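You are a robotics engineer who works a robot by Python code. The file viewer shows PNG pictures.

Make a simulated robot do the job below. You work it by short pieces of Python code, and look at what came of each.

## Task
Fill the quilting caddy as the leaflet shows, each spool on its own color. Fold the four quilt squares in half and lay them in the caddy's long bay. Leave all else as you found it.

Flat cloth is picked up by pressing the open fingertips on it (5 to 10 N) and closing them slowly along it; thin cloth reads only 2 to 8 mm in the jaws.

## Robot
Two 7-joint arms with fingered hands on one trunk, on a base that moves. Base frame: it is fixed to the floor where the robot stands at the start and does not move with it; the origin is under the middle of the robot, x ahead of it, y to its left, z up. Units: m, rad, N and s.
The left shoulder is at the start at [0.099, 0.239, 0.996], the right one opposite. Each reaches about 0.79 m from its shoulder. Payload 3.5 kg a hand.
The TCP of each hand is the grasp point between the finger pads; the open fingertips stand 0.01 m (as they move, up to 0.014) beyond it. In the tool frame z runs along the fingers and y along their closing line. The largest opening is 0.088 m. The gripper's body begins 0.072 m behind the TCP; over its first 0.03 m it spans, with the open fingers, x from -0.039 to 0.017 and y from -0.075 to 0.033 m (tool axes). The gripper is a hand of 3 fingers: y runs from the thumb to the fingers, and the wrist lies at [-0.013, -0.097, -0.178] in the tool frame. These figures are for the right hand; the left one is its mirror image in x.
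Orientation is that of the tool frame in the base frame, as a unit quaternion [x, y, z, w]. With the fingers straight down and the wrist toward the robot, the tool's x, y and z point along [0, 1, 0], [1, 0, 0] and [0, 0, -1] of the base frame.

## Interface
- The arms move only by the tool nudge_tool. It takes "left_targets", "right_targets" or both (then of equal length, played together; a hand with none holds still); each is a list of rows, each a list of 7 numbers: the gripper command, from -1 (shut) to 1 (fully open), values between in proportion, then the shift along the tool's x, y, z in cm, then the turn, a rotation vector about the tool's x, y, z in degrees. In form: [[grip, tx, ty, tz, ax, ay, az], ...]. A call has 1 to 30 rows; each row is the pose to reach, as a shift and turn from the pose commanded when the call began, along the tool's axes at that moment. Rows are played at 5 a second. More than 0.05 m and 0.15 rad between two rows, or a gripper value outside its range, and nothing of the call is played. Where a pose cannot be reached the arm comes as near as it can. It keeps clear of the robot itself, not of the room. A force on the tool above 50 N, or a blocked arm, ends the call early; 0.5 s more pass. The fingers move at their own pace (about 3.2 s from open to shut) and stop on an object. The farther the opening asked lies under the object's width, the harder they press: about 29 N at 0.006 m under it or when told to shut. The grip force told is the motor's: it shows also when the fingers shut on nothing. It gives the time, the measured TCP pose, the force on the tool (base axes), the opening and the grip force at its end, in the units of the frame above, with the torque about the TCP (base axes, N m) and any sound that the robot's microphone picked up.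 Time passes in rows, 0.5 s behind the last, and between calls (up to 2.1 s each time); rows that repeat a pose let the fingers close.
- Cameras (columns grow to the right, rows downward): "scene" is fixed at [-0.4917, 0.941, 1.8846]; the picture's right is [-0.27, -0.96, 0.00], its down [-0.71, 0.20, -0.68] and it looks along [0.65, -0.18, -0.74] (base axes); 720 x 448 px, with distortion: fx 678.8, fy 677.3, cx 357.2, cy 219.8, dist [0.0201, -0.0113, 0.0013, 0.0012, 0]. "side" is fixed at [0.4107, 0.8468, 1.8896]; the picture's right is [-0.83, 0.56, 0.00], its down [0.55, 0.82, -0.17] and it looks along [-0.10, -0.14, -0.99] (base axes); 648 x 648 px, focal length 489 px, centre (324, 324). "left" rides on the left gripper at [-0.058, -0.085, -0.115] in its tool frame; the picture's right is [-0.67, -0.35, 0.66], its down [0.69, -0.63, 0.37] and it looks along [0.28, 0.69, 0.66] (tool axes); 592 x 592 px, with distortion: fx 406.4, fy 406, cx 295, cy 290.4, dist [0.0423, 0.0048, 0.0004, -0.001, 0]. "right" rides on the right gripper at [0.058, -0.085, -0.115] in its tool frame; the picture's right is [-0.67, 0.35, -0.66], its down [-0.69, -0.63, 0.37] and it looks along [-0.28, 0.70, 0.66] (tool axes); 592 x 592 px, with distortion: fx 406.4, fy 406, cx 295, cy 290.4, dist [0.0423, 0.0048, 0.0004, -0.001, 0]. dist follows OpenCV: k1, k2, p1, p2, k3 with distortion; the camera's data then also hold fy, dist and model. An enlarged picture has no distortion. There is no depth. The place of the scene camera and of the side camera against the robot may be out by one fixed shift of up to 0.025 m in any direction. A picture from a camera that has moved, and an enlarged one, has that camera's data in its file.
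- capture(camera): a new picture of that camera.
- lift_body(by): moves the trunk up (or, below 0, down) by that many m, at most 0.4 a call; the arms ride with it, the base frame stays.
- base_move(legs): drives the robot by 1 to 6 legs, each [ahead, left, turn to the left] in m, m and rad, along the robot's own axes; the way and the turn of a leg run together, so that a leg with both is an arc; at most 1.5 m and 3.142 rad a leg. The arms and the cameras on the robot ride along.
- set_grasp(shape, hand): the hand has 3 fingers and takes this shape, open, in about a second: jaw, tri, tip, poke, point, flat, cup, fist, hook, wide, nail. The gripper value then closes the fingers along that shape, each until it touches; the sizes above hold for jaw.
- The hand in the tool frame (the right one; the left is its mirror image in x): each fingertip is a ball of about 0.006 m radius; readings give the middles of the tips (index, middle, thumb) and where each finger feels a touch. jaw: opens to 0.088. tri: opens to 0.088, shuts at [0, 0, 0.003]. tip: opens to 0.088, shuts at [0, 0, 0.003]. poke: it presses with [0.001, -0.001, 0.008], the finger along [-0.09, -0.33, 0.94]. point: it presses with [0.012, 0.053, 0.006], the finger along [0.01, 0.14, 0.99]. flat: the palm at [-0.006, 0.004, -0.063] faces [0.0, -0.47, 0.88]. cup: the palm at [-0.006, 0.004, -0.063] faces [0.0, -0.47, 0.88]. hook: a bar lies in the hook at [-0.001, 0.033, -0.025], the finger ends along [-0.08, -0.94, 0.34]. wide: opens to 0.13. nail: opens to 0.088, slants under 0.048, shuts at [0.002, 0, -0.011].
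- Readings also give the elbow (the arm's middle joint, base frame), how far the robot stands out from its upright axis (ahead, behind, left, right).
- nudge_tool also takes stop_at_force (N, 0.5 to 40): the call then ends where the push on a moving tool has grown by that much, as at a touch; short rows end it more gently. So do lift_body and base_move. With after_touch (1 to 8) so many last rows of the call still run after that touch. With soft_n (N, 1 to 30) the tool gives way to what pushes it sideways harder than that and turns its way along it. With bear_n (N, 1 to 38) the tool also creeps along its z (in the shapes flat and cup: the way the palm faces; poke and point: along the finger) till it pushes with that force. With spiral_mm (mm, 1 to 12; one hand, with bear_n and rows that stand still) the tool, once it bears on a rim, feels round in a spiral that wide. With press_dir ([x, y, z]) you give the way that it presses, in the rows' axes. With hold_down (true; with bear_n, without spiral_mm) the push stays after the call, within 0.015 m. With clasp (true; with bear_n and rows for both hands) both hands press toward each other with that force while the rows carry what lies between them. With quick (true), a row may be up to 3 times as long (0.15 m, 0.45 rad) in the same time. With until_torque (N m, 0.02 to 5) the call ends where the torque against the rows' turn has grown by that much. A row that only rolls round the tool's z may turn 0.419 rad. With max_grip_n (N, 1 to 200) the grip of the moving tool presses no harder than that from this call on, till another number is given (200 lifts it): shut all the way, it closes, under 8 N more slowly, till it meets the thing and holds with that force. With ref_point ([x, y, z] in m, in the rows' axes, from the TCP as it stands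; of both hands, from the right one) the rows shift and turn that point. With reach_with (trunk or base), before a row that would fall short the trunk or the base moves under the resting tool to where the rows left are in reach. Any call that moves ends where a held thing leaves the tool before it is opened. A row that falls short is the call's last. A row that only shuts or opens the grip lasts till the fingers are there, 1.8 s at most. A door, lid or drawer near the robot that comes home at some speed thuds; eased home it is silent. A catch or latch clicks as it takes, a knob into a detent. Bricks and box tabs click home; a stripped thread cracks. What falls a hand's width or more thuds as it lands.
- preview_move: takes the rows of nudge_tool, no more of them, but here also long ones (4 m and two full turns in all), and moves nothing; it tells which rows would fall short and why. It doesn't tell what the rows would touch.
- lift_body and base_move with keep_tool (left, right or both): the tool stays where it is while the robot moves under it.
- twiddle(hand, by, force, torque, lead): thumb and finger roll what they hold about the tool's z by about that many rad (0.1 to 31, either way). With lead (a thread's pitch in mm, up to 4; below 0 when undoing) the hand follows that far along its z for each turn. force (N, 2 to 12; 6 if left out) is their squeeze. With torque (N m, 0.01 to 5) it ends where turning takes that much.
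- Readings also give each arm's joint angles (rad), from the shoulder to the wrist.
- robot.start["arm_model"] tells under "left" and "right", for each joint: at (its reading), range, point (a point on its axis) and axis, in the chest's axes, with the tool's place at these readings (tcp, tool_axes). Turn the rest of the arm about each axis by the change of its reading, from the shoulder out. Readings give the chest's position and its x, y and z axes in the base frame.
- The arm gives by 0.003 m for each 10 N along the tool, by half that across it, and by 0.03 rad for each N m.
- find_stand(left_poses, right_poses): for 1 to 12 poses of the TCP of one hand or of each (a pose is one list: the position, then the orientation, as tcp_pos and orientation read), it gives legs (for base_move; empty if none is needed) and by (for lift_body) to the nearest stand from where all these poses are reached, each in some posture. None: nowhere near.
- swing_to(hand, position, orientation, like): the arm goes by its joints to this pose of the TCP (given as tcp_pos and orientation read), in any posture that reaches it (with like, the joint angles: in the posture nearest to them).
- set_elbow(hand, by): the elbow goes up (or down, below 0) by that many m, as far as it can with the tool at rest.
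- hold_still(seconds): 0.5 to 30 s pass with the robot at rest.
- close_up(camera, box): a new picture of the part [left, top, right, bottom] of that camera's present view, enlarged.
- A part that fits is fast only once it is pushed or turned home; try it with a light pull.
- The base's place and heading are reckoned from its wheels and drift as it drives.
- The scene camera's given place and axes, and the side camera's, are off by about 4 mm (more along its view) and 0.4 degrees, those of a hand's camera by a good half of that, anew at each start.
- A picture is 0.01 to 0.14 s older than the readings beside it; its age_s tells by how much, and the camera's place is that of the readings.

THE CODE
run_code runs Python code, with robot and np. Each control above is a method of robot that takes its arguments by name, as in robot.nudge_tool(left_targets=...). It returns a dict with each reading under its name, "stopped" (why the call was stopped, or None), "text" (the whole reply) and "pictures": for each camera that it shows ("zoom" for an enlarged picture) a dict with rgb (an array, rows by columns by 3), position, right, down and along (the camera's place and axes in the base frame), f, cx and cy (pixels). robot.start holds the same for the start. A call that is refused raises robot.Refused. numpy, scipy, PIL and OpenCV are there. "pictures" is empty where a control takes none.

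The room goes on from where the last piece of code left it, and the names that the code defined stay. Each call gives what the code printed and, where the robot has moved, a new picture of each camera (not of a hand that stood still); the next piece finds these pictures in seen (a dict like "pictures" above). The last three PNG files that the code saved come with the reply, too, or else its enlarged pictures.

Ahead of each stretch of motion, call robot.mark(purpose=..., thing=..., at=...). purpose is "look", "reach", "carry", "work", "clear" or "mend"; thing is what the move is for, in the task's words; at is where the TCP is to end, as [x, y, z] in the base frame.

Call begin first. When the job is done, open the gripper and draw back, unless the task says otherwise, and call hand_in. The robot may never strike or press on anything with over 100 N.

Request:
begin()

```text
The code runs in /workdir/runs/start0.
time: 0.0
left_tcp_pos: [0.2085, 0.5719, 0.8901]
left_orientation: [0.706, 0.708, 0.0, -0.001]
left_ft_force: [0.0, 0.0, 0.0]
left_torque: [0.0, 0.0, 0.0]
left_grip_width: 0.0874
left_grasp_force: 0.0
left_shape: jaw
left_fingertips: [[-0.0044, 0.0494, 0.002], [0.0096, 0.0497, 0.0028], [0.0002, -0.0508, 0.0008]]
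left_joint angles: [-0.731, 0.782, 1.539, 2.063, 2.347, -1.803, 0.194]
left_elbow: [-0.105, 0.452, 0.929]
right_tcp_pos: [0.4695, 0.0911, 0.9775]
right_orientation: [0.707, 0.708, -0.001, 0.0]
right_ft_force: [0.0, 0.0, 0.0]
right_torque: [0.0, 0.0, 0.0]
right_grip_width: 0.0877
right_grasp_force: 0.1
right_shape: jaw
right_fingertips: [[0.0043, 0.049, 0.0017], [-0.0084, 0.0504, 0.0033], [-0.0005, -0.0503, 0.0018]]
right_joint angles: [2.585, 0.578, -1.553, 1.789, -2.079, 1.71, -1.899]
right_elbow: [0.366, -0.207, 1.206]
trunk travel left (down, up): [-0.092, 0.363]
robot x, y, heading: [0.0011, -0.0009, -0.004]
stands out: [0.53, 0.25, 0.64, 0.29]
chest position: [0.0747, 0.002, 0.9995]
chest axes: [[0.9404, -0.0007, -0.3401], [0.0, 1.0, -0.002], [0.3401, 0.0019, 0.9404]]
at 0 s; pictures: scene, right, left, side
```

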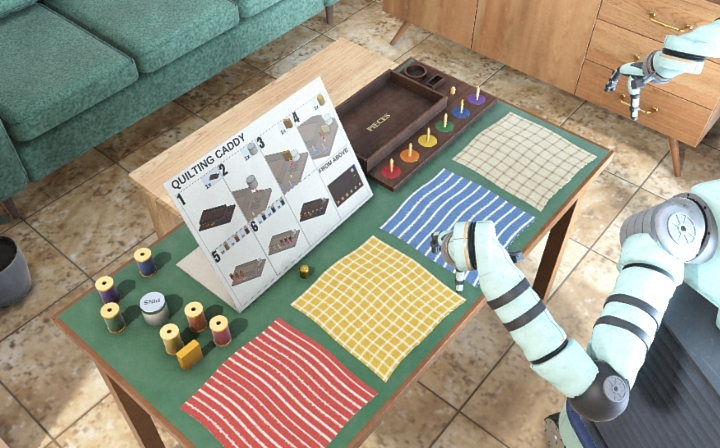

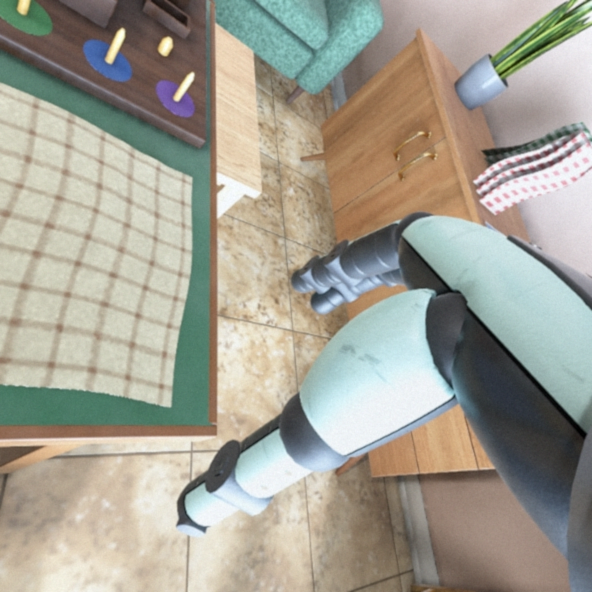

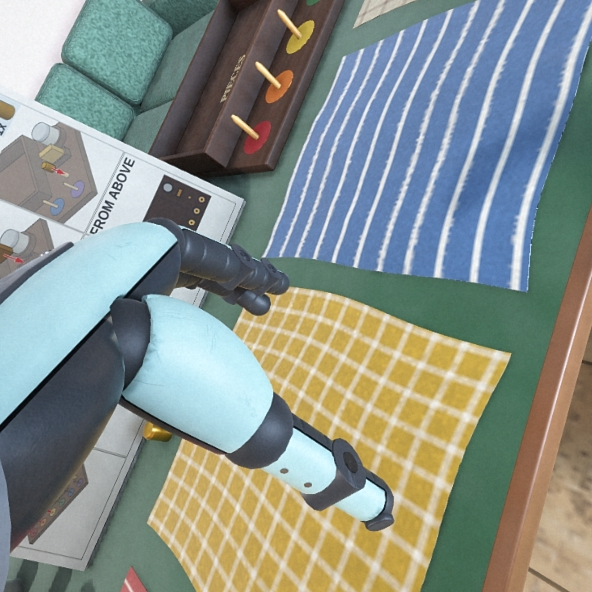

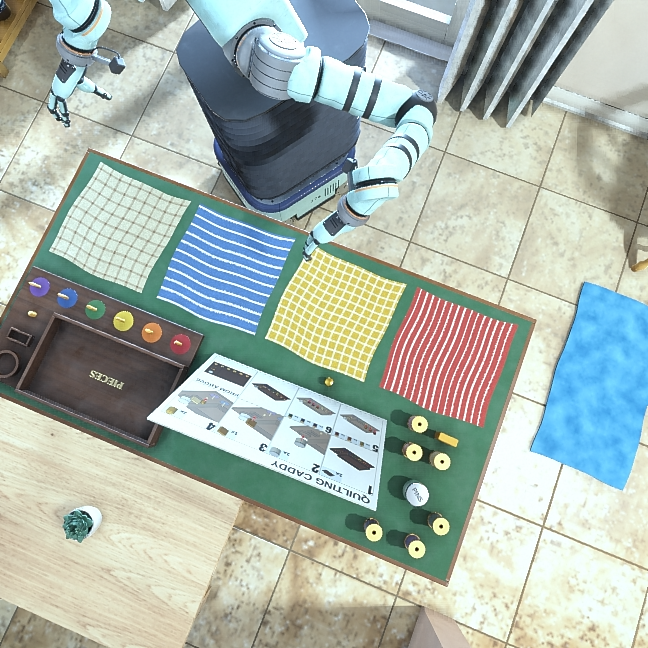

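```python
import json
print({k:v for k,v in robot.start.items() if k not in ('pictures','text')})
for k,p in robot.start['pictures'].items():
    print(k,{a:b for a,b in p.items() if a!='rgb'})
r=robot.close_up(camera='scene',box=[155,65,385,315])
r=robot.close_up(camera='side',box=[140,345,400,520])
```

```text
{'stopped': None, 'time': 0.0, 'left_tcp_pos': [0.2085, 0.5719, 0.8901], 'left_orientation': [0.706, 0.708, 0.0, -0.001], 'left_ft_force': [0.0, 0.0, 0.0], 'left_torque': [0.0, 0.0, 0.0], 'left_grip_width': 0.0874, 'left_grasp_force': 0.0, 'left_shape': 'jaw', 'left_fingertips': [[-0.0044, 0.0494, 0.002], [0.0096, 0.0497, 0.0028], [0.0002, -0.0508, 0.0008]], 'left_joint angles': [-0.731, 0.782, 1.539, 2.063, 2.347, -1.803, 0.194], 'left_elbow': [-0.105, 0.452, 0.929], 'right_tcp_pos': [0.4695, 0.0911, 0.9775], 'right_orientation': [0.707, 0.708, -0.001, 0.0], 'right_ft_force': [0.0, 0.0, 0.0], 'right_torque': [0.0, 0.0, 0.0], 'right_grip_width': 0.0877, 'right_grasp_force': 0.1, 'right_shape': 'jaw', 'right_fingertips': [[0.0043, 0.049, 0.0017], [-0.0084, 0.0504, 0.0033], [-0.0005, -0.0503, 0.0018]], 'right_joint angles': [2.585, 0.578, -1.553, 1.789, -2.079, 1.71, -1.899], 'right_elbow': [0.366, -0.207, 1.206], 'trunk travel left (down, up)': [-0.092, 0.363], 'robot x, y, heading': [0.0011, -0.0009, -0.004], 'stands out': [0.53, 0.25, 0.64, 0.29], 'chest position': [0.0747, 0.002, 0.9995], 'chest axes': [[0.9404, -0.0007, -0.3401], [0.0, 1.0, -0.002], [0.3401, 0.0019, 0.9404]], 'arm_model': {'left': {'at': [-0.73164, 0.78103, 1.53921, 2.06315, 2.34747, -1.80293, 0.19426], 'range': [[-1.15192, 2.96706], [-0.40143, 2.56563], [-2.56563, 2.56563], [0.03491, 2.51327], [-2.86234, 2.86234], [-2.86234, 2.86234], [-3.00197, 3.00197]], 'point': [[0.0368, 0.1711, 0.0008],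 [0.0235, 0.2369, 0.0058], [-0.0299, 0.2945, -0.0389], [-0.145, 0.4506, -0.1264], [-0.1034, 0.5099, -0.0636], [0.0076, 0.5799, 0.0799], [0.0537, 0.5802, 0.0499]], 'axis': [[0.0014, -0.9548, -0.2973], [0.7457, 0.1991, -0.6358], [0.5913, -0.6375, 0.4939], [0.7357, 0.1755, -0.6542], [-0.5706, -0.3597, -0.7382], [-0.5066, -0.8524, 0.1294], [-0.8381, -0.0059, 0.5456]], 'slides': [False, False, False, False, False, False, False], 'tcp': [0.1593, 0.5684, -0.0543], 'tool_axes': [[-0.0044, 1.0, 0.004], [0.9401, 0.0028, 0.341], [0.341, 0.0053, -0.9401]]}, 'right': {'at': [2.58466, 0.57718, -1.55369, 1.78984, -2.07834, 1.70972, -1.89927], 'range': [[-1.15192, 2.96706], [-0.40143, 2.56563], [-2.56563, 2.56563], [0.03491, 2.51327], [-2.86234, 2.86234], [-2.86234, 2.86234], [-3.00197, 3.00197]], 'point': [[0.0371, -0.175, 0.0002], [0.0475, -0.2315, 0.0353], [0.0933, -0.2335, 0.1131], [0.2037, -0.2094, 0.2934], [0.2203, -0.1149, 0.2957], [0.2235, 0.0739, 0.2495], [0.2696, 0.0741, 0.2195]], 'axis': [[-0.0002, -0.9559, 0.2937], [0.8504, -0.1547, -0.503], [0.5061, -0.0214, 0.8622], [-0.8527, 0.1377, 0.5039], [0.0165, 0.9712, -0.2376], [-0.028, 0.2808, -0.9594], [0.8385, 0.0032, -0.5449]], 'slides': [False, False, False, False, False, False, False], 'tcp': [0.3753, 0.0872, 0.1155], 'tool_axes': [[-0.0028, 1.0, 0.0016], [0.9398, 0.0021, 0.3418], [0.3418, 0.0024, -0.9398]]}}}
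scene {'position': array([-0.4917,  0.941 ,  1.8846]), 'right': array([-0.2715, -0.9624,  0.    ]), 'down': array([-0.7101,  0.2003, -0.675 ]), 'along': array([ 0.6497, -0.1833, -0.7378]), 'f': 678.8, 'cx': 357.2, 'cy': 219.8, 'fy': 677.3, 'dist': array([ 0.0201, -0.0113,  0.0013,  0.0012,  0.    ]), 'model': 'radial', 'age_s': 0.101}
right {'position': array([0.3848, 0.1503, 1.0923]), 'right': array([ 0.3519, -0.668 ,  0.6557]), 'down': array([-0.6291, -0.6875, -0.3627]), 'along': array([ 0.6932, -0.2849, -0.6621]), 'f': 406.4, 'cx': 295.0, 'cy': 290.4, 'fy': 406.0, 'dist': array([ 0.0423,  0.0048,  0.0004, -0.001 ,  0.    ]), 'model': 'radial', 'age_s': 0.018}
left {'position': array([0.1232, 0.5131, 1.0045]), 'right': array([-0.3491, -0.6702, -0.655 ]), 'down': array([-0.6329,  0.6841, -0.3626]), 'along': array([ 0.6911,  0.2879, -0.6629]), 'f': 406.4, 'cx': 295.0, 'cy': 290.4, 'fy': 406.0, 'dist': array([ 0.0423,  0.0048,  0.0004, -0.001 ,  0.    ]), 'model': 'radial', 'age_s': 0.014}
side {'position': array([0.4107, 0.8468, 1.8896]), 'right': array([-0.8272,  0.562 ,  0.    ]), 'down': array([ 0.5539,  0.8153, -0.169 ]), 'along': array([-0.095 , -0.1398, -0.9856]), 'f': 489.0, 'cx': 324.0, 'cy': 324.0, 'age_s': 0.093}
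at 0 s; pictures: 002_zoom.png, 003_zoom.png
```

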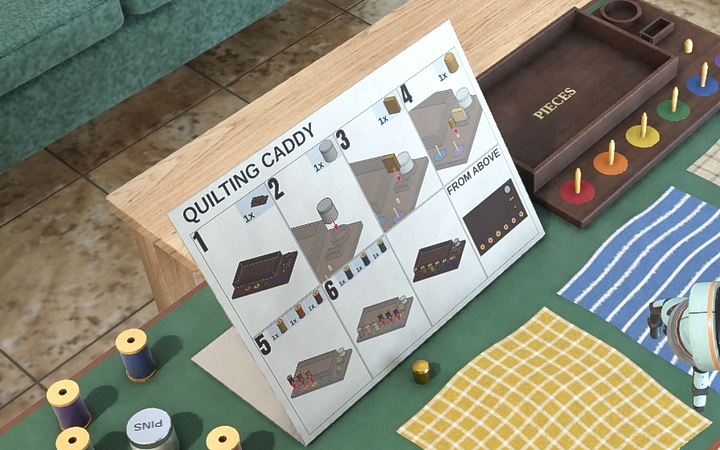

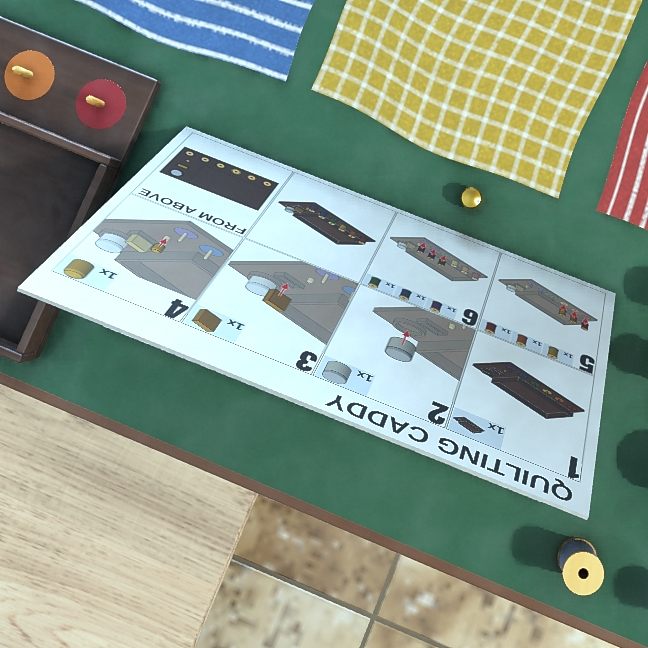

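```python
from PIL import Image
import cv2
def zoom(cam,box,name=None):
    r=robot.close_up(camera=cam,box=box)
    return r['pictures']['zoom']
a=zoom('scene',[210,115,310,215])
b=zoom('scene',[270,75,370,175])
c=zoom('scene',[215,185,325,295])
print(a['rgb'].shape, {k:v for k,v in a.items() if k!='rgb'})
```

```text
(450, 720, 3) {'position': array([-0.4917,  0.941 ,  1.8846]), 'right': array([-0.2715, -0.9624,  0.    ]), 'down': array([-0.7101,  0.2003, -0.675 ]), 'along': array([ 0.6497, -0.1833, -0.7378]), 'f': 3047.1, 'cx': 796.2, 'cy': 471.7, 'age_s': 0.101}
at 0 s; pictures: 004_zoom.png, 005_zoom.png, 006_zoom.png
```

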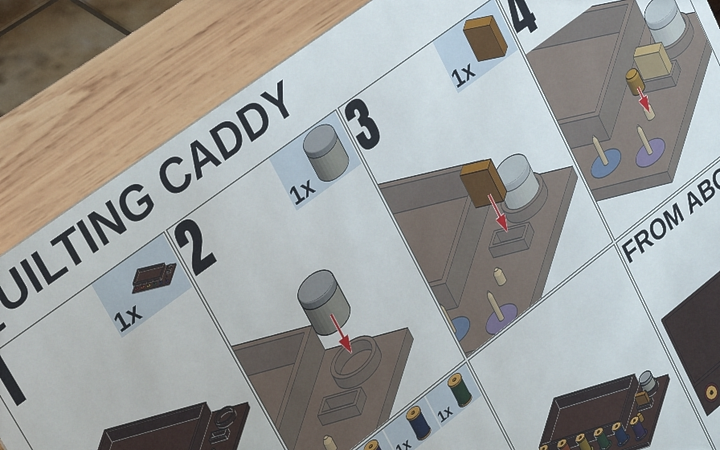

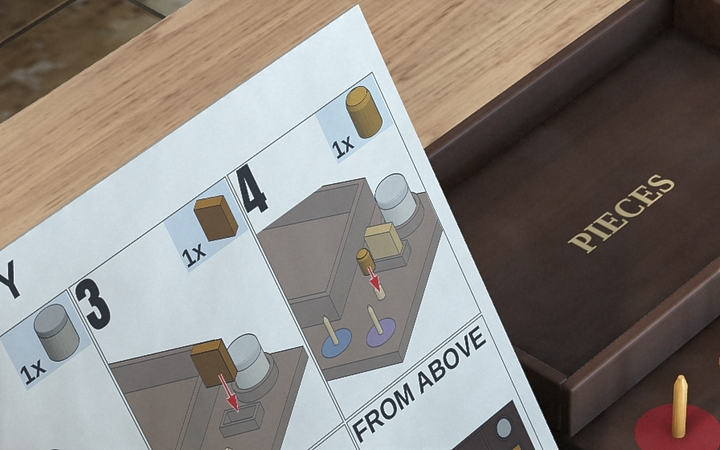

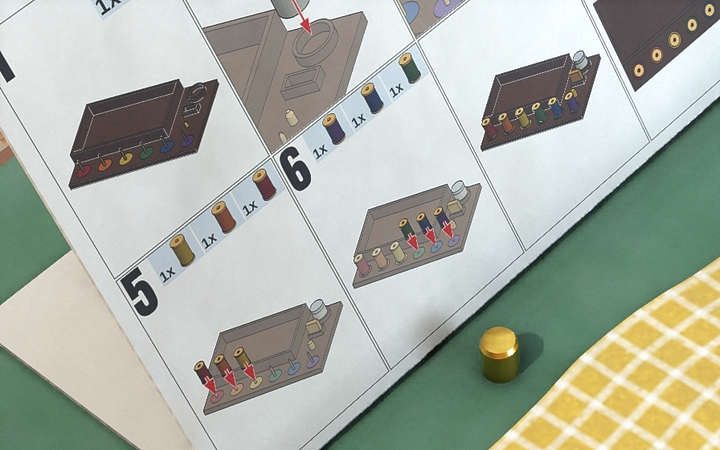

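```python
Z={}
Z['sp_scene']=zoom('scene',[70,240,260,380])
Z['sp_side']=zoom('side',[340,400,490,570])
Z['cad_scene']=zoom('scene',[330,45,510,200])
```

```text
at 0 s; pictures: 007_zoom.png, 008_zoom.png, 009_zoom.png
```

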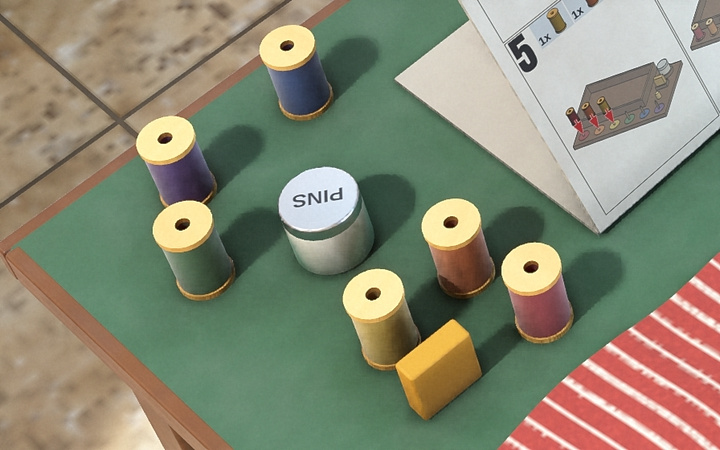

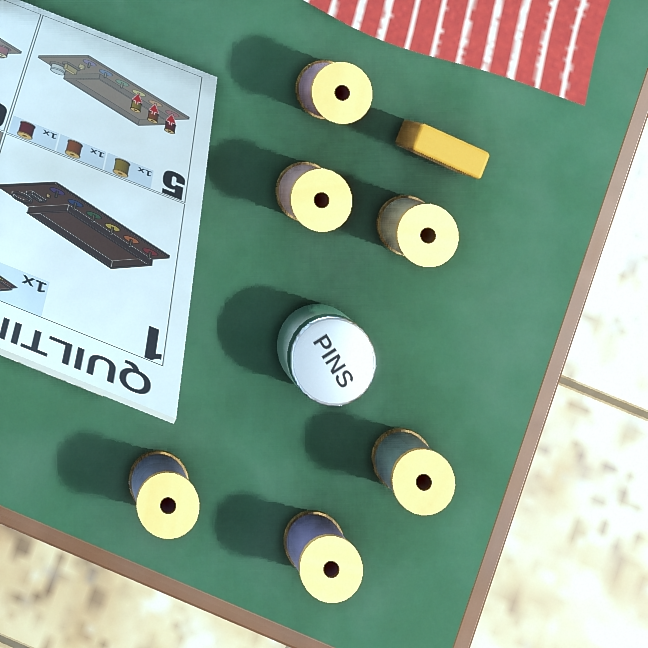

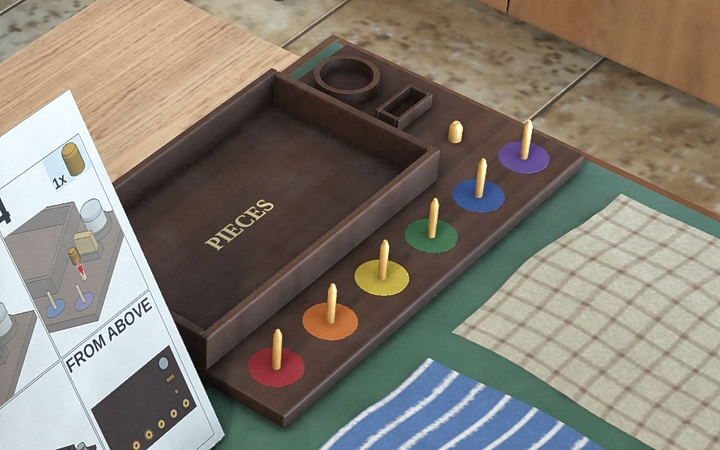

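```python
Z['cad_side']=zoom('side',[0,255,215,455])
Z['cad_side2']=zoom('side',[0,265,115,395])
Z['cad_scene2']=zoom('scene',[390,50,500,120])
```

```text
at 0 s; pictures: 010_zoom.png, 011_zoom.png, 012_zoom.png
```

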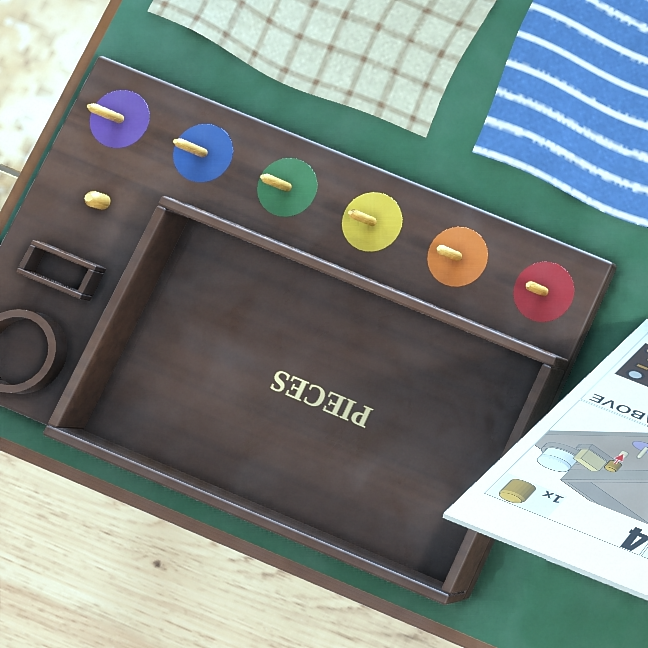

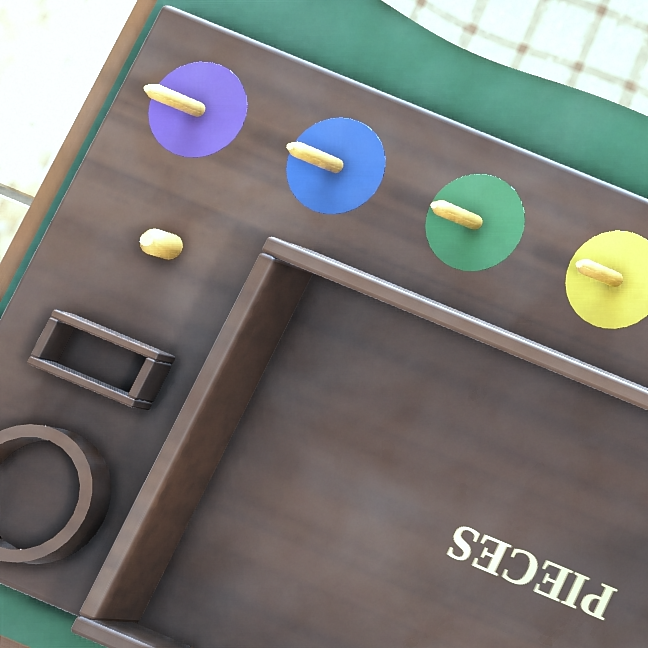

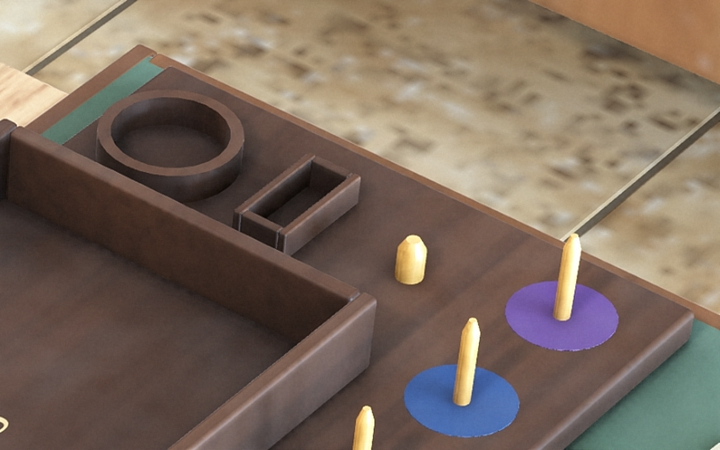

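```python
from scipy.spatial.transform import Rotation as Rot
np.set_printoptions(precision=4,suppress=True,linewidth=160)
S0=robot.start['pictures']
def ray(p,u,v):
    f=p['f'];fy=p.get('fy',f)
    if 'dist' in p and p['dist'] is not None:
        K=np.array([[f,0,p['cx']],[0,fy,p['cy']],[0,0,1.]])
        x,y=cv2.undistortPoints(np.array([[[u,v]]],float),K,np.array(p['dist'],float))[0,0]
    else:
        x=(u-p['cx'])/f;y=(v-p['cy'])/fy
    d=np.array(p['right'])*x+np.array(p['down'])*y+np.array(p['along'])
    return np.array(p['position'],float),d/np.linalg.norm(d)
def proj(p,P):
    P=np.atleast_2d(np.array(P,float))-np.array(p['position'])
    c=np.stack([P@np.array(p['right']),P@np.array(p['down']),P@np.array(p['along'])],1)
    f=p['f'];fy=p.get('fy',f)
    K=np.array([[f,0,p['cx']],[0,fy,p['cy']],[0,0,1.]])
    d=np.array(p['dist'],float) if 'dist' in p else np.zeros(5)
    uv=cv2.projectPoints(c,np.zeros(3),np.zeros(3),K,d)[0][:,0]
    return uv if len(uv)>1 else uv[0]
def onz(p,u,v,z):
    o,d=ray(p,u,v);return o+d*(z-o[2])/d[2]
def tri(*obs):
    A=np.zeros((3,3));b=np.zeros(3);rs=[]
    for p,u,v in obs:
        o,d=ray(p,u,v);M=np.eye(3)-np.outer(d,d);A+=M;b+=M@o;rs.append((o,M))
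    P=np.linalg.solve(A,b)
    return P,[round(float(np.linalg.norm(M@(P-o))),4) for o,M in rs]
a=Z['sp_scene'];b=Z['sp_side']
pts={'blue':((287,46),(168,505)),'purple':((165,138),(331,569)),'green':((182,224),(423,482)),'orange':((451,222),(321,200)),'yellow':((373,294),(428,235)),'red':((531,267),(342,92)),'tin':((319,199),(333,361))}
for k,(p,q) in pts.items(): print(k,tri((a,*p),(b,*q)))
a=Z['cad_scene'];b=Z['cad_side']
pts={'red':((276,367),(544,291)),'orange':((330,320),(457,256)),'yellow':((382,277),(372,221)),'green':((431,235),(287,187)),'blue':((478,195),(203,153)),'purple':((524,157),(119,119)),'corner':((284,418),(614,264))}
for k,(p,q) in pts.items(): print('disc',k,tri((a,*p),(b,*q)))
print('right cam purple disc',tri((S0['right'],176,98),(b,119,119)), tri((S0['right'],176,98),(a,524,157)))
print('right cam blue disc',tri((S0['right'],108,60),(b,203,153)), tri((S0['right'],108,60),(a,478,195)))
print('left cam red disc',tri((S0['left'],257,136),(b,544,291)), tri((S0['left'],257,136),(a,276,367)))
print('left cam orange disc',tri((S0['left'],279,87),(b,457,256)), tri((S0['left'],279,87),(a,330,320)))
```

```text
blue (array([0.4679, 1.1176, 0.8245]), [0.0035, 0.0035])
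purple (array([0.4141, 1.1936, 0.8243]), [0.0035, 0.0035])
green (array([0.3468, 1.186 , 0.8238]), [0.0036, 0.0036])
orange (array([0.3053, 1.0341, 0.8243]), [0.003, 0.003])
yellow (array([0.2674, 1.0827, 0.824 ]), [0.0031, 0.0031])
red (array([0.2611, 0.9931, 0.8244]), [0.003, 0.003])
tin (array([0.3497, 1.109 , 0.8159]), [0.0029, 0.0029])
disc red (array([0.5998, 0.5486, 0.7892]), [0.0025, 0.0025])
disc orange (array([0.6399, 0.4893, 0.7908]), [0.0023, 0.0023])
disc yellow (array([0.6794, 0.4298, 0.7906]), [0.0021, 0.0021])
disc green (array([0.7195, 0.3707, 0.791 ]), [0.002, 0.002])
disc blue (array([0.7592, 0.3118, 0.7914]), [0.0019, 0.0019])
disc purple (array([0.7996, 0.2515, 0.7905]), [0.0016, 0.0016])
disc corner (array([0.5459, 0.5594, 0.7856]), [0.0021, 0.0021])
right cam purple disc (array([0.7972, 0.2516, 0.782 ]), [0.0072, 0.0072]) (array([0.7936, 0.2546, 0.7862]), [0.0068, 0.0068])
right cam blue disc (array([0.7563, 0.3109, 0.7823]), [0.007, 0.007]) (array([0.7543, 0.3139, 0.7858]), [0.007, 0.007])
left cam red disc (array([0.5994, 0.5508, 0.7776]), [0.0079, 0.0079]) (array([0.604 , 0.5536, 0.7777]), [0.007, 0.007])
left cam orange disc (array([0.6412, 0.4915, 0.7753]), [0.0093, 0.0093]) (array([0.6506, 0.4933, 0.7732]), [0.0085, 0.0085])
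at 0 s; pictures: none, as the robot has not moved
```

```python
Z['r0']=zoom('right',[0,0,230,230])
Z['l0']=zoom('left',[140,0,360,220])
Z['l1']=zoom('left',[0,380,212,592])
```

```text
at 0 s; pictures: 013_zoom.png, 014_zoom.png, 015_zoom.png
```

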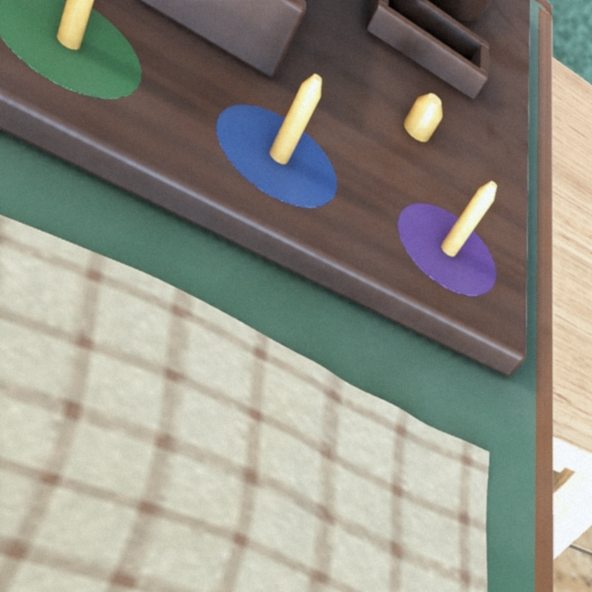

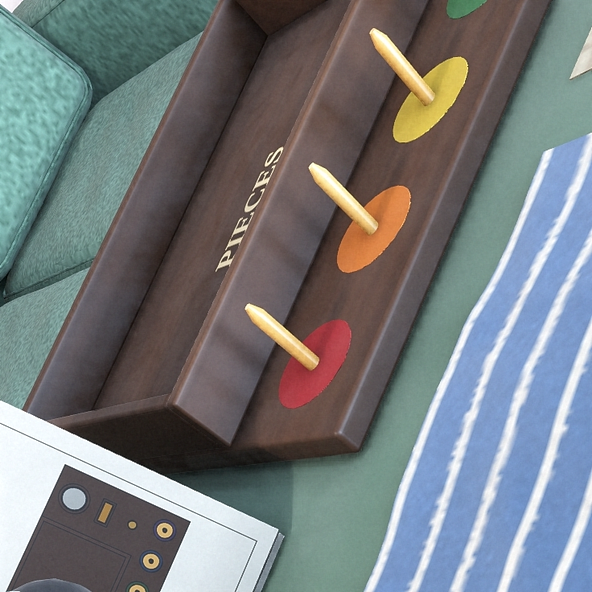

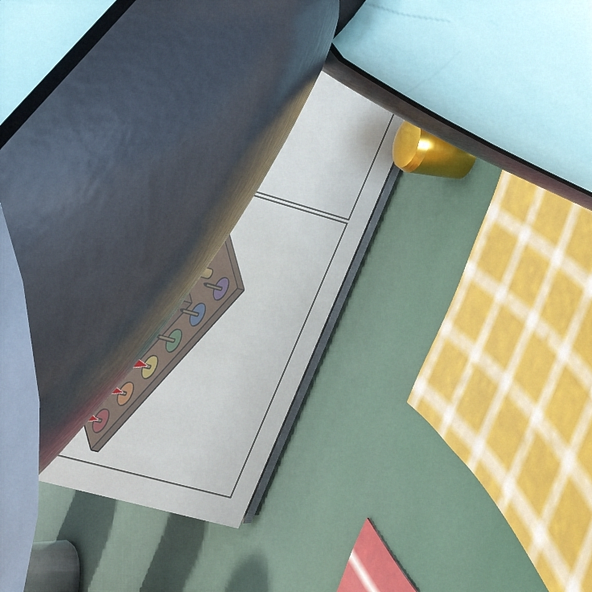

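```python
Z['lh_scene']=zoom('scene',[410,215,500,305])
Z['lh_side']=zoom('side',[280,190,380,290])
Z['rh_side']=zoom('side',[30,40,130,140])
```

```text
at 0 s; pictures: 016_zoom.png, 017_zoom.png, 018_zoom.png
```

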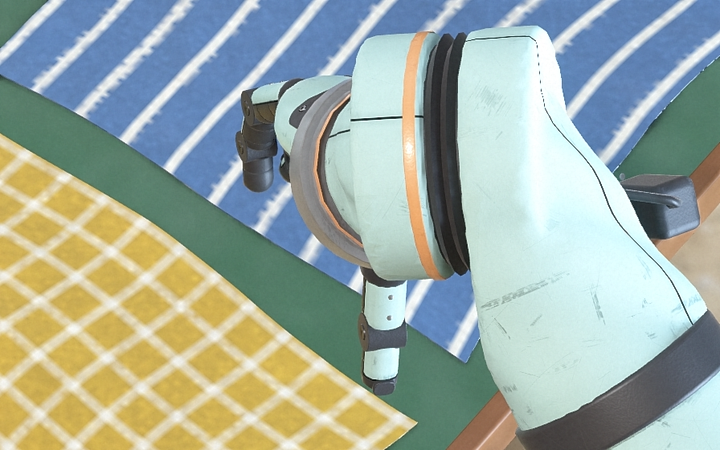

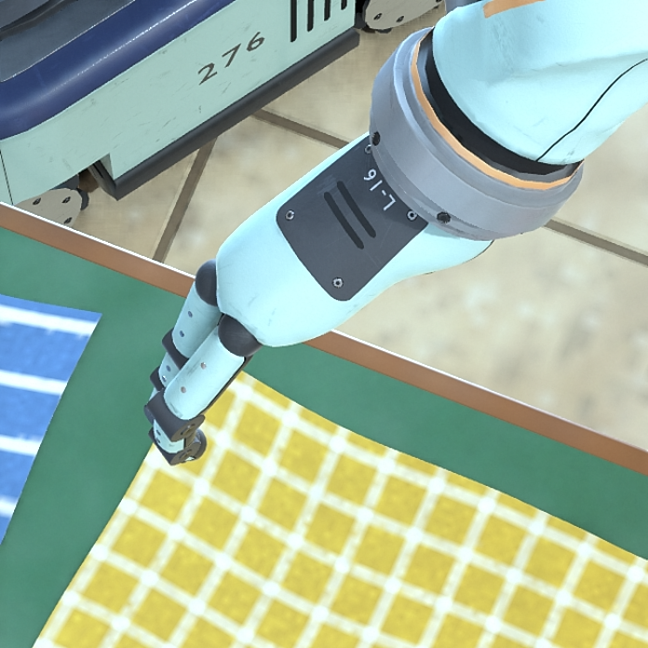

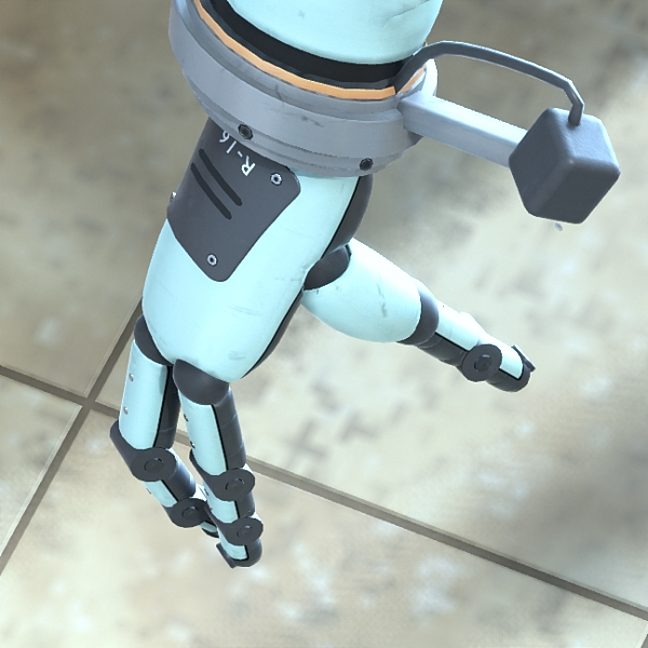

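```python
def edge_pts(img,c,rmax,n=120,rmin=0.3,ref=None):
    # radial search for strongest colour change from a disc colour
    lab=cv2.cvtColor(img,cv2.COLOR_RGB2LAB).astype(np.float32)
    return lab
def seg_ellipse(p,seed,tol=14,win=90,dbg=None):
    img=p['rgb'];lab=cv2.GaussianBlur(cv2.cvtColor(img,cv2.COLOR_RGB2LAB).astype(np.float32),(0,0),0.8)
    u,v=seed;ref=lab[v-2:v+3,u-2:u+3].reshape(-1,3).mean(0)
    d=np.sqrt(((lab-ref)**2*np.array([0.08,1,1])).sum(2))
    m=(d<tol).astype(np.uint8)
    mm=np.zeros_like(m);mm[max(0,v-win):v+win,max(0,u-win):u+win]=1;m*=mm
    n,l=cv2.connectedComponents(m);m=(l==l[v,u]).astype(np.uint8)
    c=max(cv2.findContours(m,cv2.RETR_EXTERNAL,cv2.CHAIN_APPROX_NONE)[0],key=len)[:,0].astype(np.float32)
    best=None;rng=np.random.default_rng(0)
    def res(e,c):
        (x,y),(a,b),t=e;t=np.radians(t);q=(c-[x,y])@np.array([[np.cos(t),-np.sin(t)],[np.sin(t),np.cos(t)]])
        r=np.hypot(q[:,0]/(a/2),q[:,1]/(b/2));return np.abs(r-1)*np.hypot(q[:,0],q[:,1])/np.maximum(r,1e-6)
    for i in range(400):
        e=cv2.fitEllipse(c[rng.choice(len(c),7,replace=False)])
        if min(e[1])<3 or not np.isfinite(e[1]).all(): continue
        s=(res(e,c)<1.0).sum()
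        if best is None or s>best[0]:best=(s,e)
    e=best[1]
    for i in range(3): e=cv2.fitEllipse(c[res(e,c)<1.3])
    if dbg is not None: cv2.ellipse(dbg,e,(255,255,255),1)
    return e
seeds={'cad_scene':{'red':(262,372),'orange':(316,325),'yellow':(368,282),'green':(418,240),'blue':(465,200),'purple':(511,162)},
'cad_side':{'red':(555,305),'orange':(468,270),'yellow':(383,235),'green':(298,200),'blue':(214,166),'purple':(130,132)},
'r0':{'blue':(250,135),'purple':(420,225)},
'l0':{'red':(325,345),'orange':(390,210),'yellow':(448,80)}}
E={};ims=[]
for k,s in seeds.items():
    dbg=Z[k]['rgb'].copy()
    for c,sd in s.items():
        E[k,c]=seg_ellipse(Z[k],sd,dbg=dbg);print(k,c,np.round(E[k,c][0],1),np.round(E[k,c][1],1))
    ims.append(cv2.resize(dbg,(int(dbg.shape[1]*450/dbg.shape[0]),450)))
Image.fromarray(np.hstack(ims)).save('d.png')
```

```text
cad_scene red [275.8 366.9] [37.6 55.2]
cad_scene orange [329.8 321. ] [35.6 53.6]
cad_scene yellow [381.6 277.5] [33.6 52.5]
cad_scene green [430.9 235.5] [33.  52.2]
cad_scene blue [478.1 195.4] [30.8 50.8]
cad_scene purple [523.4 157.1] [29.2 49.4]
cad_side red [543.5 291.2] [57.4 60.4]
cad_side orange [457.2 256.1] [56.5 59.9]
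cad_side yellow [371.7 221.2] [55.6 59.4]
cad_side green [286.9 186.6] [55.7 60.3]
cad_side blue [202.6 152.3] [54.5 59.9]
cad_side purple [119.2 118.5] [53.5 59.4]
r0 blue [276.2 155.9] [ 71.3 138.5]
r0 purple [446.4 249.2] [ 62.2 116.1]
l0 red [314.5 363.6] [ 45.4 102.8]
l0 orange [373.6 228.7] [ 40.9 102.8]
l0 yellow [430.2  99.4] [ 37.7 103.8]
at 0 s; pictures: none, as the robot has not moved
```

```python
Z['c1_scene']=zoom('scene',[370,100,620,270])
Z['c1_side']=zoom('side',[40,120,310,390])
Z['c2_side']=zoom('side',[255,200,545,490])
```

```text
at 0 s; pictures: 019_zoom.png, 020_zoom.png, 021_zoom.png
```

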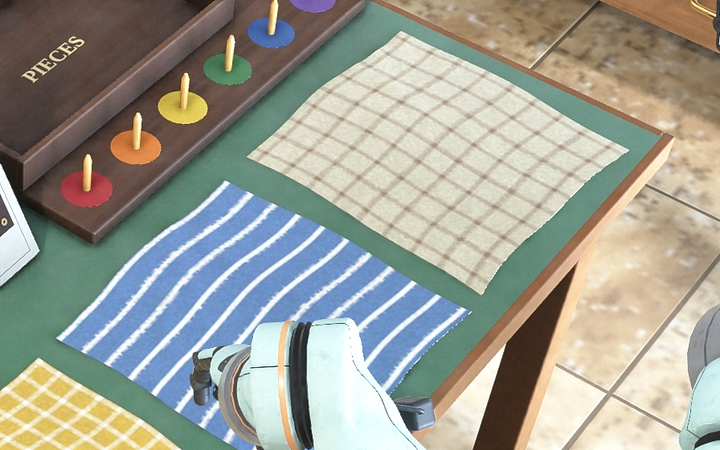

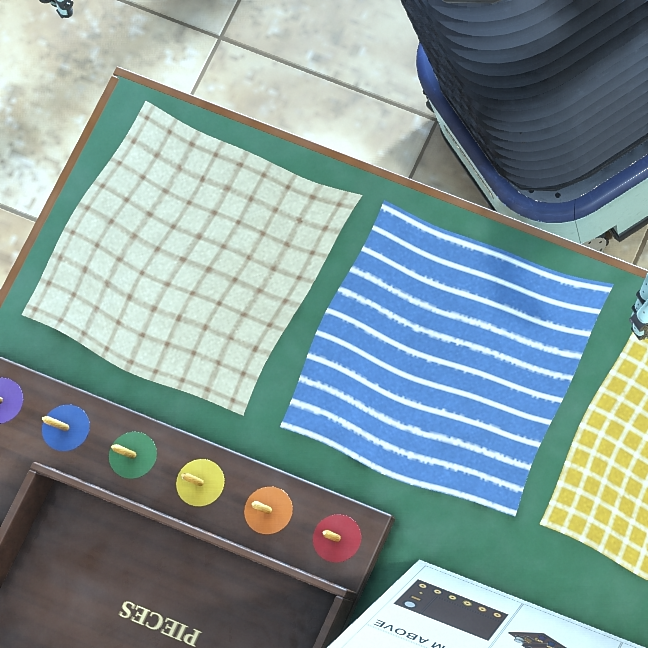

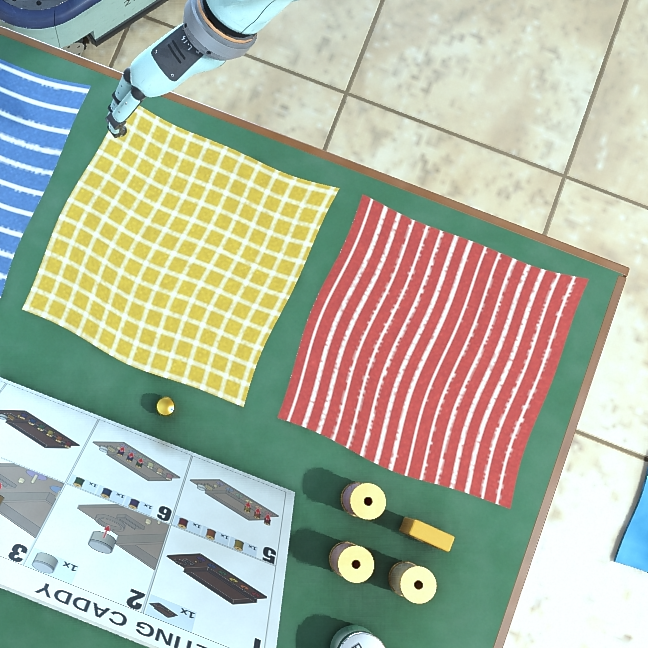

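```python
Z['c2_scene']=zoom('scene',[170,225,480,448])
Z['r1']=zoom('right',[0,230,240,470])
Z['l2']=zoom('left',[240,180,560,500])
```

```text
at 0 s; pictures: 022_zoom.png, 023_zoom.png, 024_zoom.png
```

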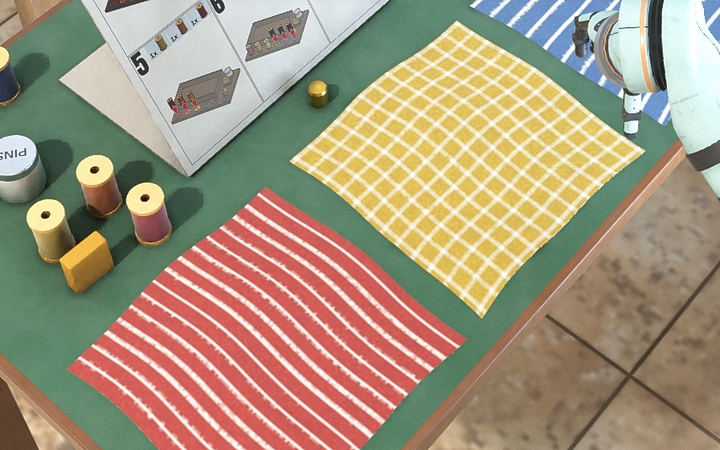

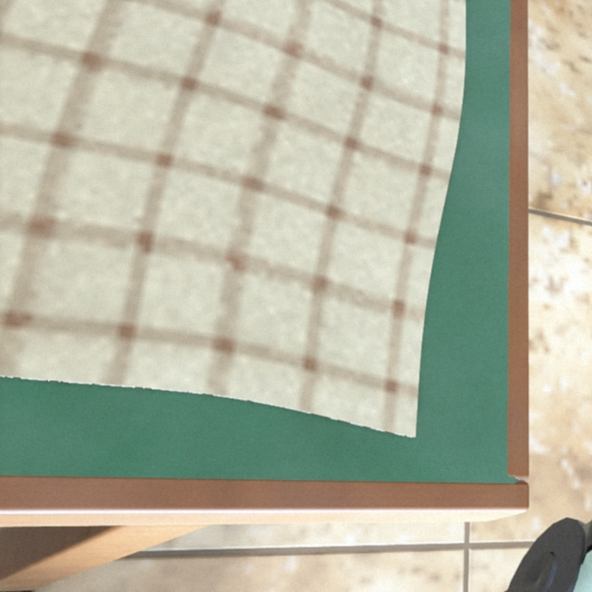

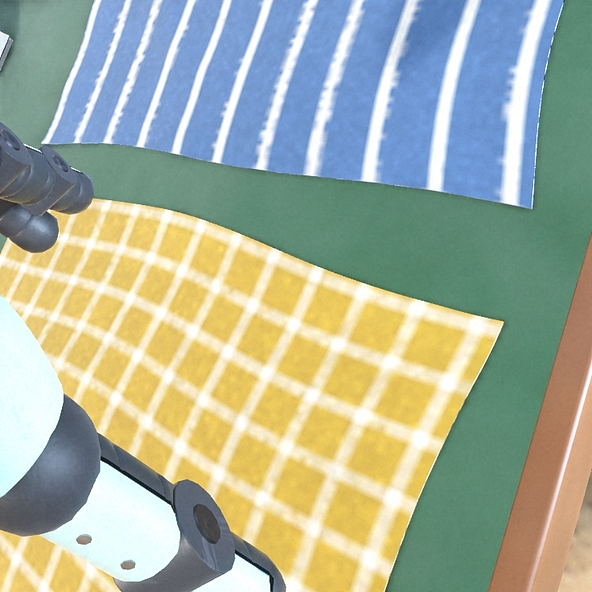

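```python
from scipy.optimize import least_squares
camof={'sp_scene':'scene','sp_side':'side','cad_scene':'scene','cad_side':'side','cad_side2':'side','cad_scene2':'scene','r0':'right','l0':'left','l1':'left','lh_scene':'scene','lh_side':'side','rh_side':'side','c1_scene':'scene','c1_side':'side','c2_side':'side','c2_scene':'scene','r1':'right','l2':'left'}
OB={}
def add(n,*o): OB.setdefault(n,[]).extend(o)
for (k,c),e in E.items(): add('disc_'+c,(k,*e[0]))
add('tip_purple',('cad_side2',145,89),('cad_scene2',574,235),('r0',493,183))
add('tip_blue',('cad_side2',288,147),('cad_scene2',474,319),('r0',317,76))
add('tip_green',('cad_side2',433,205),('cad_scene2',367,407))
add('tip_yellow',('cad_side2',579,264),('cad_scene',385,240),('l0',373,30))
add('tip_orange',('cad_side',438,249),('cad_scene',332,284),('l0',311,165))
add('tip_red',('cad_side',528,285),('cad_scene',278,330),('l0',247,306))
add('tip_stub',('cad_side2',147,240),('cad_scene2',413,239),('r0',432,96))
add('cl_beige_fr',('c1_scene',401,31),('c1_side',22,316),('r0',489,452))
add('cl_beige_nr',('c1_scene',629,150),('c1_side',146,101),('r1',416,437))
add('cl_beige_nl',('c1_scene',483,294),('c1_side',362,195))
add('cl_beige_fl',('c1_scene',247,157),('c1_side',244,415),('l0',570,79))
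add('cl_blue_fr',('c1_scene',226,180),('c1_side',280,426),('l0',543,152))
add('cl_blue_nr',('c1_scene',472,312),('c1_side',384,202))
add('cl_blue_nl',('lh_scene',467,362),('lh_side',102,313),('l2',532,209))
add('cl_blue_fl',('c1_scene',56,338),('c1_side',516,516),('l2',41,144))
add('cl_yellow_fr',('c2_scene',457,21),('c2_side',23,309))
add('cl_yellow_nr',('lh_scene',417,423),('l2',503,321))
add('cl_yellow_nl',('c2_scene',482,318),('c2_side',339,188))
add('cl_yellow_fl',('c2_scene',290,161),('c2_side',244,406),('l1',407,403))
add('cl_red_fr',('c2_scene',266,186),('c2_side',278,418),('l1',367,517))
add('cl_red_nr',('c2_scene',467,340),('c2_side',363,195))
add('cl_red_fl',('c2_scene',67,368),('c2_side',511,508))
for k,(p,q) in {'blue':((287,46),(168,505)),'purple':((165,138),(331,569)),'green':((182,224),(423,482)),'orange':((451,222),(321,200)),'yellow':((373,294),(428,235)),'red':((531,267),(342,92))}.items():
    add('sp_'+k,('sp_scene',*p),('sp_side',*q))
names=list(OB);cams=['scene','side','left','right']
def corr(p,c6):
    q=dict(p);Rm=Rot.from_rotvec(c6[3:]).as_matrix()
    q['position']=np.array(p['position'])+c6[:3]
    for k in('right','down','along'):q[k]=Rm@np.array(p[k])
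    return q
RAY={n:[(camof[k],*ray(Z[k],u,v),Z[k]['f']) for k,u,v in OB[n]] for n in names}
P0=np.array([tri(*[(Z[k],u,v) for k,u,v in OB[n]])[0] for n in names])
def resid(x,show=False):
    sh=x[:3];C=x[3:27].reshape(4,6).copy();zs=x[27:31];P=x[31:].reshape(-1,3)
    r=list(sh/0.015)
    for i,c in enumerate(cams):
        s=1 if i<2 else 0.55
        r+=list(C[i,:3]/(0.003*s))+list(C[i,3:]/np.radians(0.3*s))
    C[:2,:3]+=sh
    Rm=[Rot.from_rotvec(c[3:]).as_matrix() for c in C]
    for n,p in zip(names,P):
        for c,o,d,f in RAY[n]:
            i=cams.index(c);o2=o+C[i,:3];d2=Rm[i]@d;w=p-o2;dist=np.linalg.norm(w)
            e=np.cross(d2,w);s=max(0.0004,dist/f*1.2)
            r+=list(e/s)
            if show and np.linalg.norm(e)>0.0008:print(n,c,round(np.linalg.norm(e)*1000,1))
        for j,(pre,s) in enumerate((('cl_',0.0007),('disc_',0.0002),('sp_',0.0002))):
            if n.startswith(pre): r.append((p[2]-zs[j])/s)
        if n.startswith('tip_') and n!='tip_stub': r.append((p[2]-zs[3])/0.0004)
    return np.array(r)
x0=np.r_[np.zeros(27),0.76,0.78,0.82,0.82,P0.ravel()]
sol=least_squares(resid,x0,loss='soft_l1',x_scale=0.001);x=sol.x;resid(x,True)
print('shift',x[:3]);print(x[3:27].reshape(4,6));print('z',x[27:31])
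cov=np.linalg.inv(sol.jac.T@sol.jac);print('sd z',np.sqrt(np.diag(cov))[27:37])
CC={c:x[3:27].reshape(4,6)[i].copy() for i,c in enumerate(cams)}
for c in('scene','side'):CC[c][:3]+=x[:3]
PT=dict(zip(names,x[31:].reshape(-1,3)))
for n in names:print(n,PT[n])
```

```text
cl_beige_fr side 1.5
cl_blue_fr scene 0.9
cl_blue_fr side 0.8
cl_blue_nr side 1.4
cl_red_fr side 0.8
shift [ 0.0002  0.013  -0.0107]
[[-0.0002 -0.0005 -0.0022 -0.0026  0.0019 -0.0022]
 [ 0.0003  0.001   0.0016 -0.0007  0.0021 -0.0013]
 [-0.0014 -0.001   0.0006 -0.0042 -0.0005 -0.0005]
 [ 0.0014  0.0008 -0.0004  0.001  -0.001  -0.0008]]
z [0.7587 0.7734 0.8109 0.8134]
sd z [0.0021 0.0022 0.0023 0.002  0.0026 0.002  0.0022 0.0028 0.0019 0.0022]
disc_red [0.5988 0.5574 0.7734]
disc_orange [0.639  0.4975 0.7734]
disc_yellow [0.679  0.4377 0.7734]
disc_green [0.7192 0.3778 0.7734]
disc_blue [0.7591 0.3182 0.7734]
disc_purple [0.7993 0.2583 0.7734]
tip_purple [0.8003 0.2584 0.8133]
tip_blue [0.76   0.318  0.8134]
tip_green [0.7197 0.3779 0.8134]
tip_yellow [0.6793 0.4378 0.8133]
tip_orange [0.6397 0.4978 0.8133]
tip_red [0.5991 0.5576 0.8134]
tip_stub [0.8412 0.3093 0.7921]
cl_beige_fr [0.7443 0.1847 0.7585]
cl_beige_nr [0.5276 0.0549 0.7587]
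cl_beige_nl [0.3977 0.2674 0.7588]
cl_beige_fl [0.6132 0.3982 0.7587]
cl_blue_fr [0.5897 0.4283 0.7588]
cl_blue_nr [0.3823 0.2856 0.7586]
cl_blue_nl [0.2389 0.4902 0.759 ]
cl_blue_fl [0.4479 0.6325 0.7594]
cl_yellow_fr [0.4315 0.6518 0.7587]
cl_yellow_nr [0.2172 0.5204 0.7584]
cl_yellow_nl [0.085  0.7322 0.7587]
cl_yellow_fl [0.3001 0.8632 0.7591]
cl_red_fr [0.2781 0.8916 0.7584]
cl_red_nr [0.0681 0.752  0.7587]
cl_red_fl [0.1369 1.0975 0.7588]
sp_blue [0.4662 1.1283 0.8109]
sp_purple [0.4124 1.2044 0.8109]
sp_green [0.3448 1.1968 0.8109]
sp_orange [0.3031 1.045  0.811 ]
sp_yellow [0.2651 1.0937 0.811 ]
sp_red [0.2587 1.0041 0.811 ]
at 0 s; pictures: none, as the robot has not moved
```

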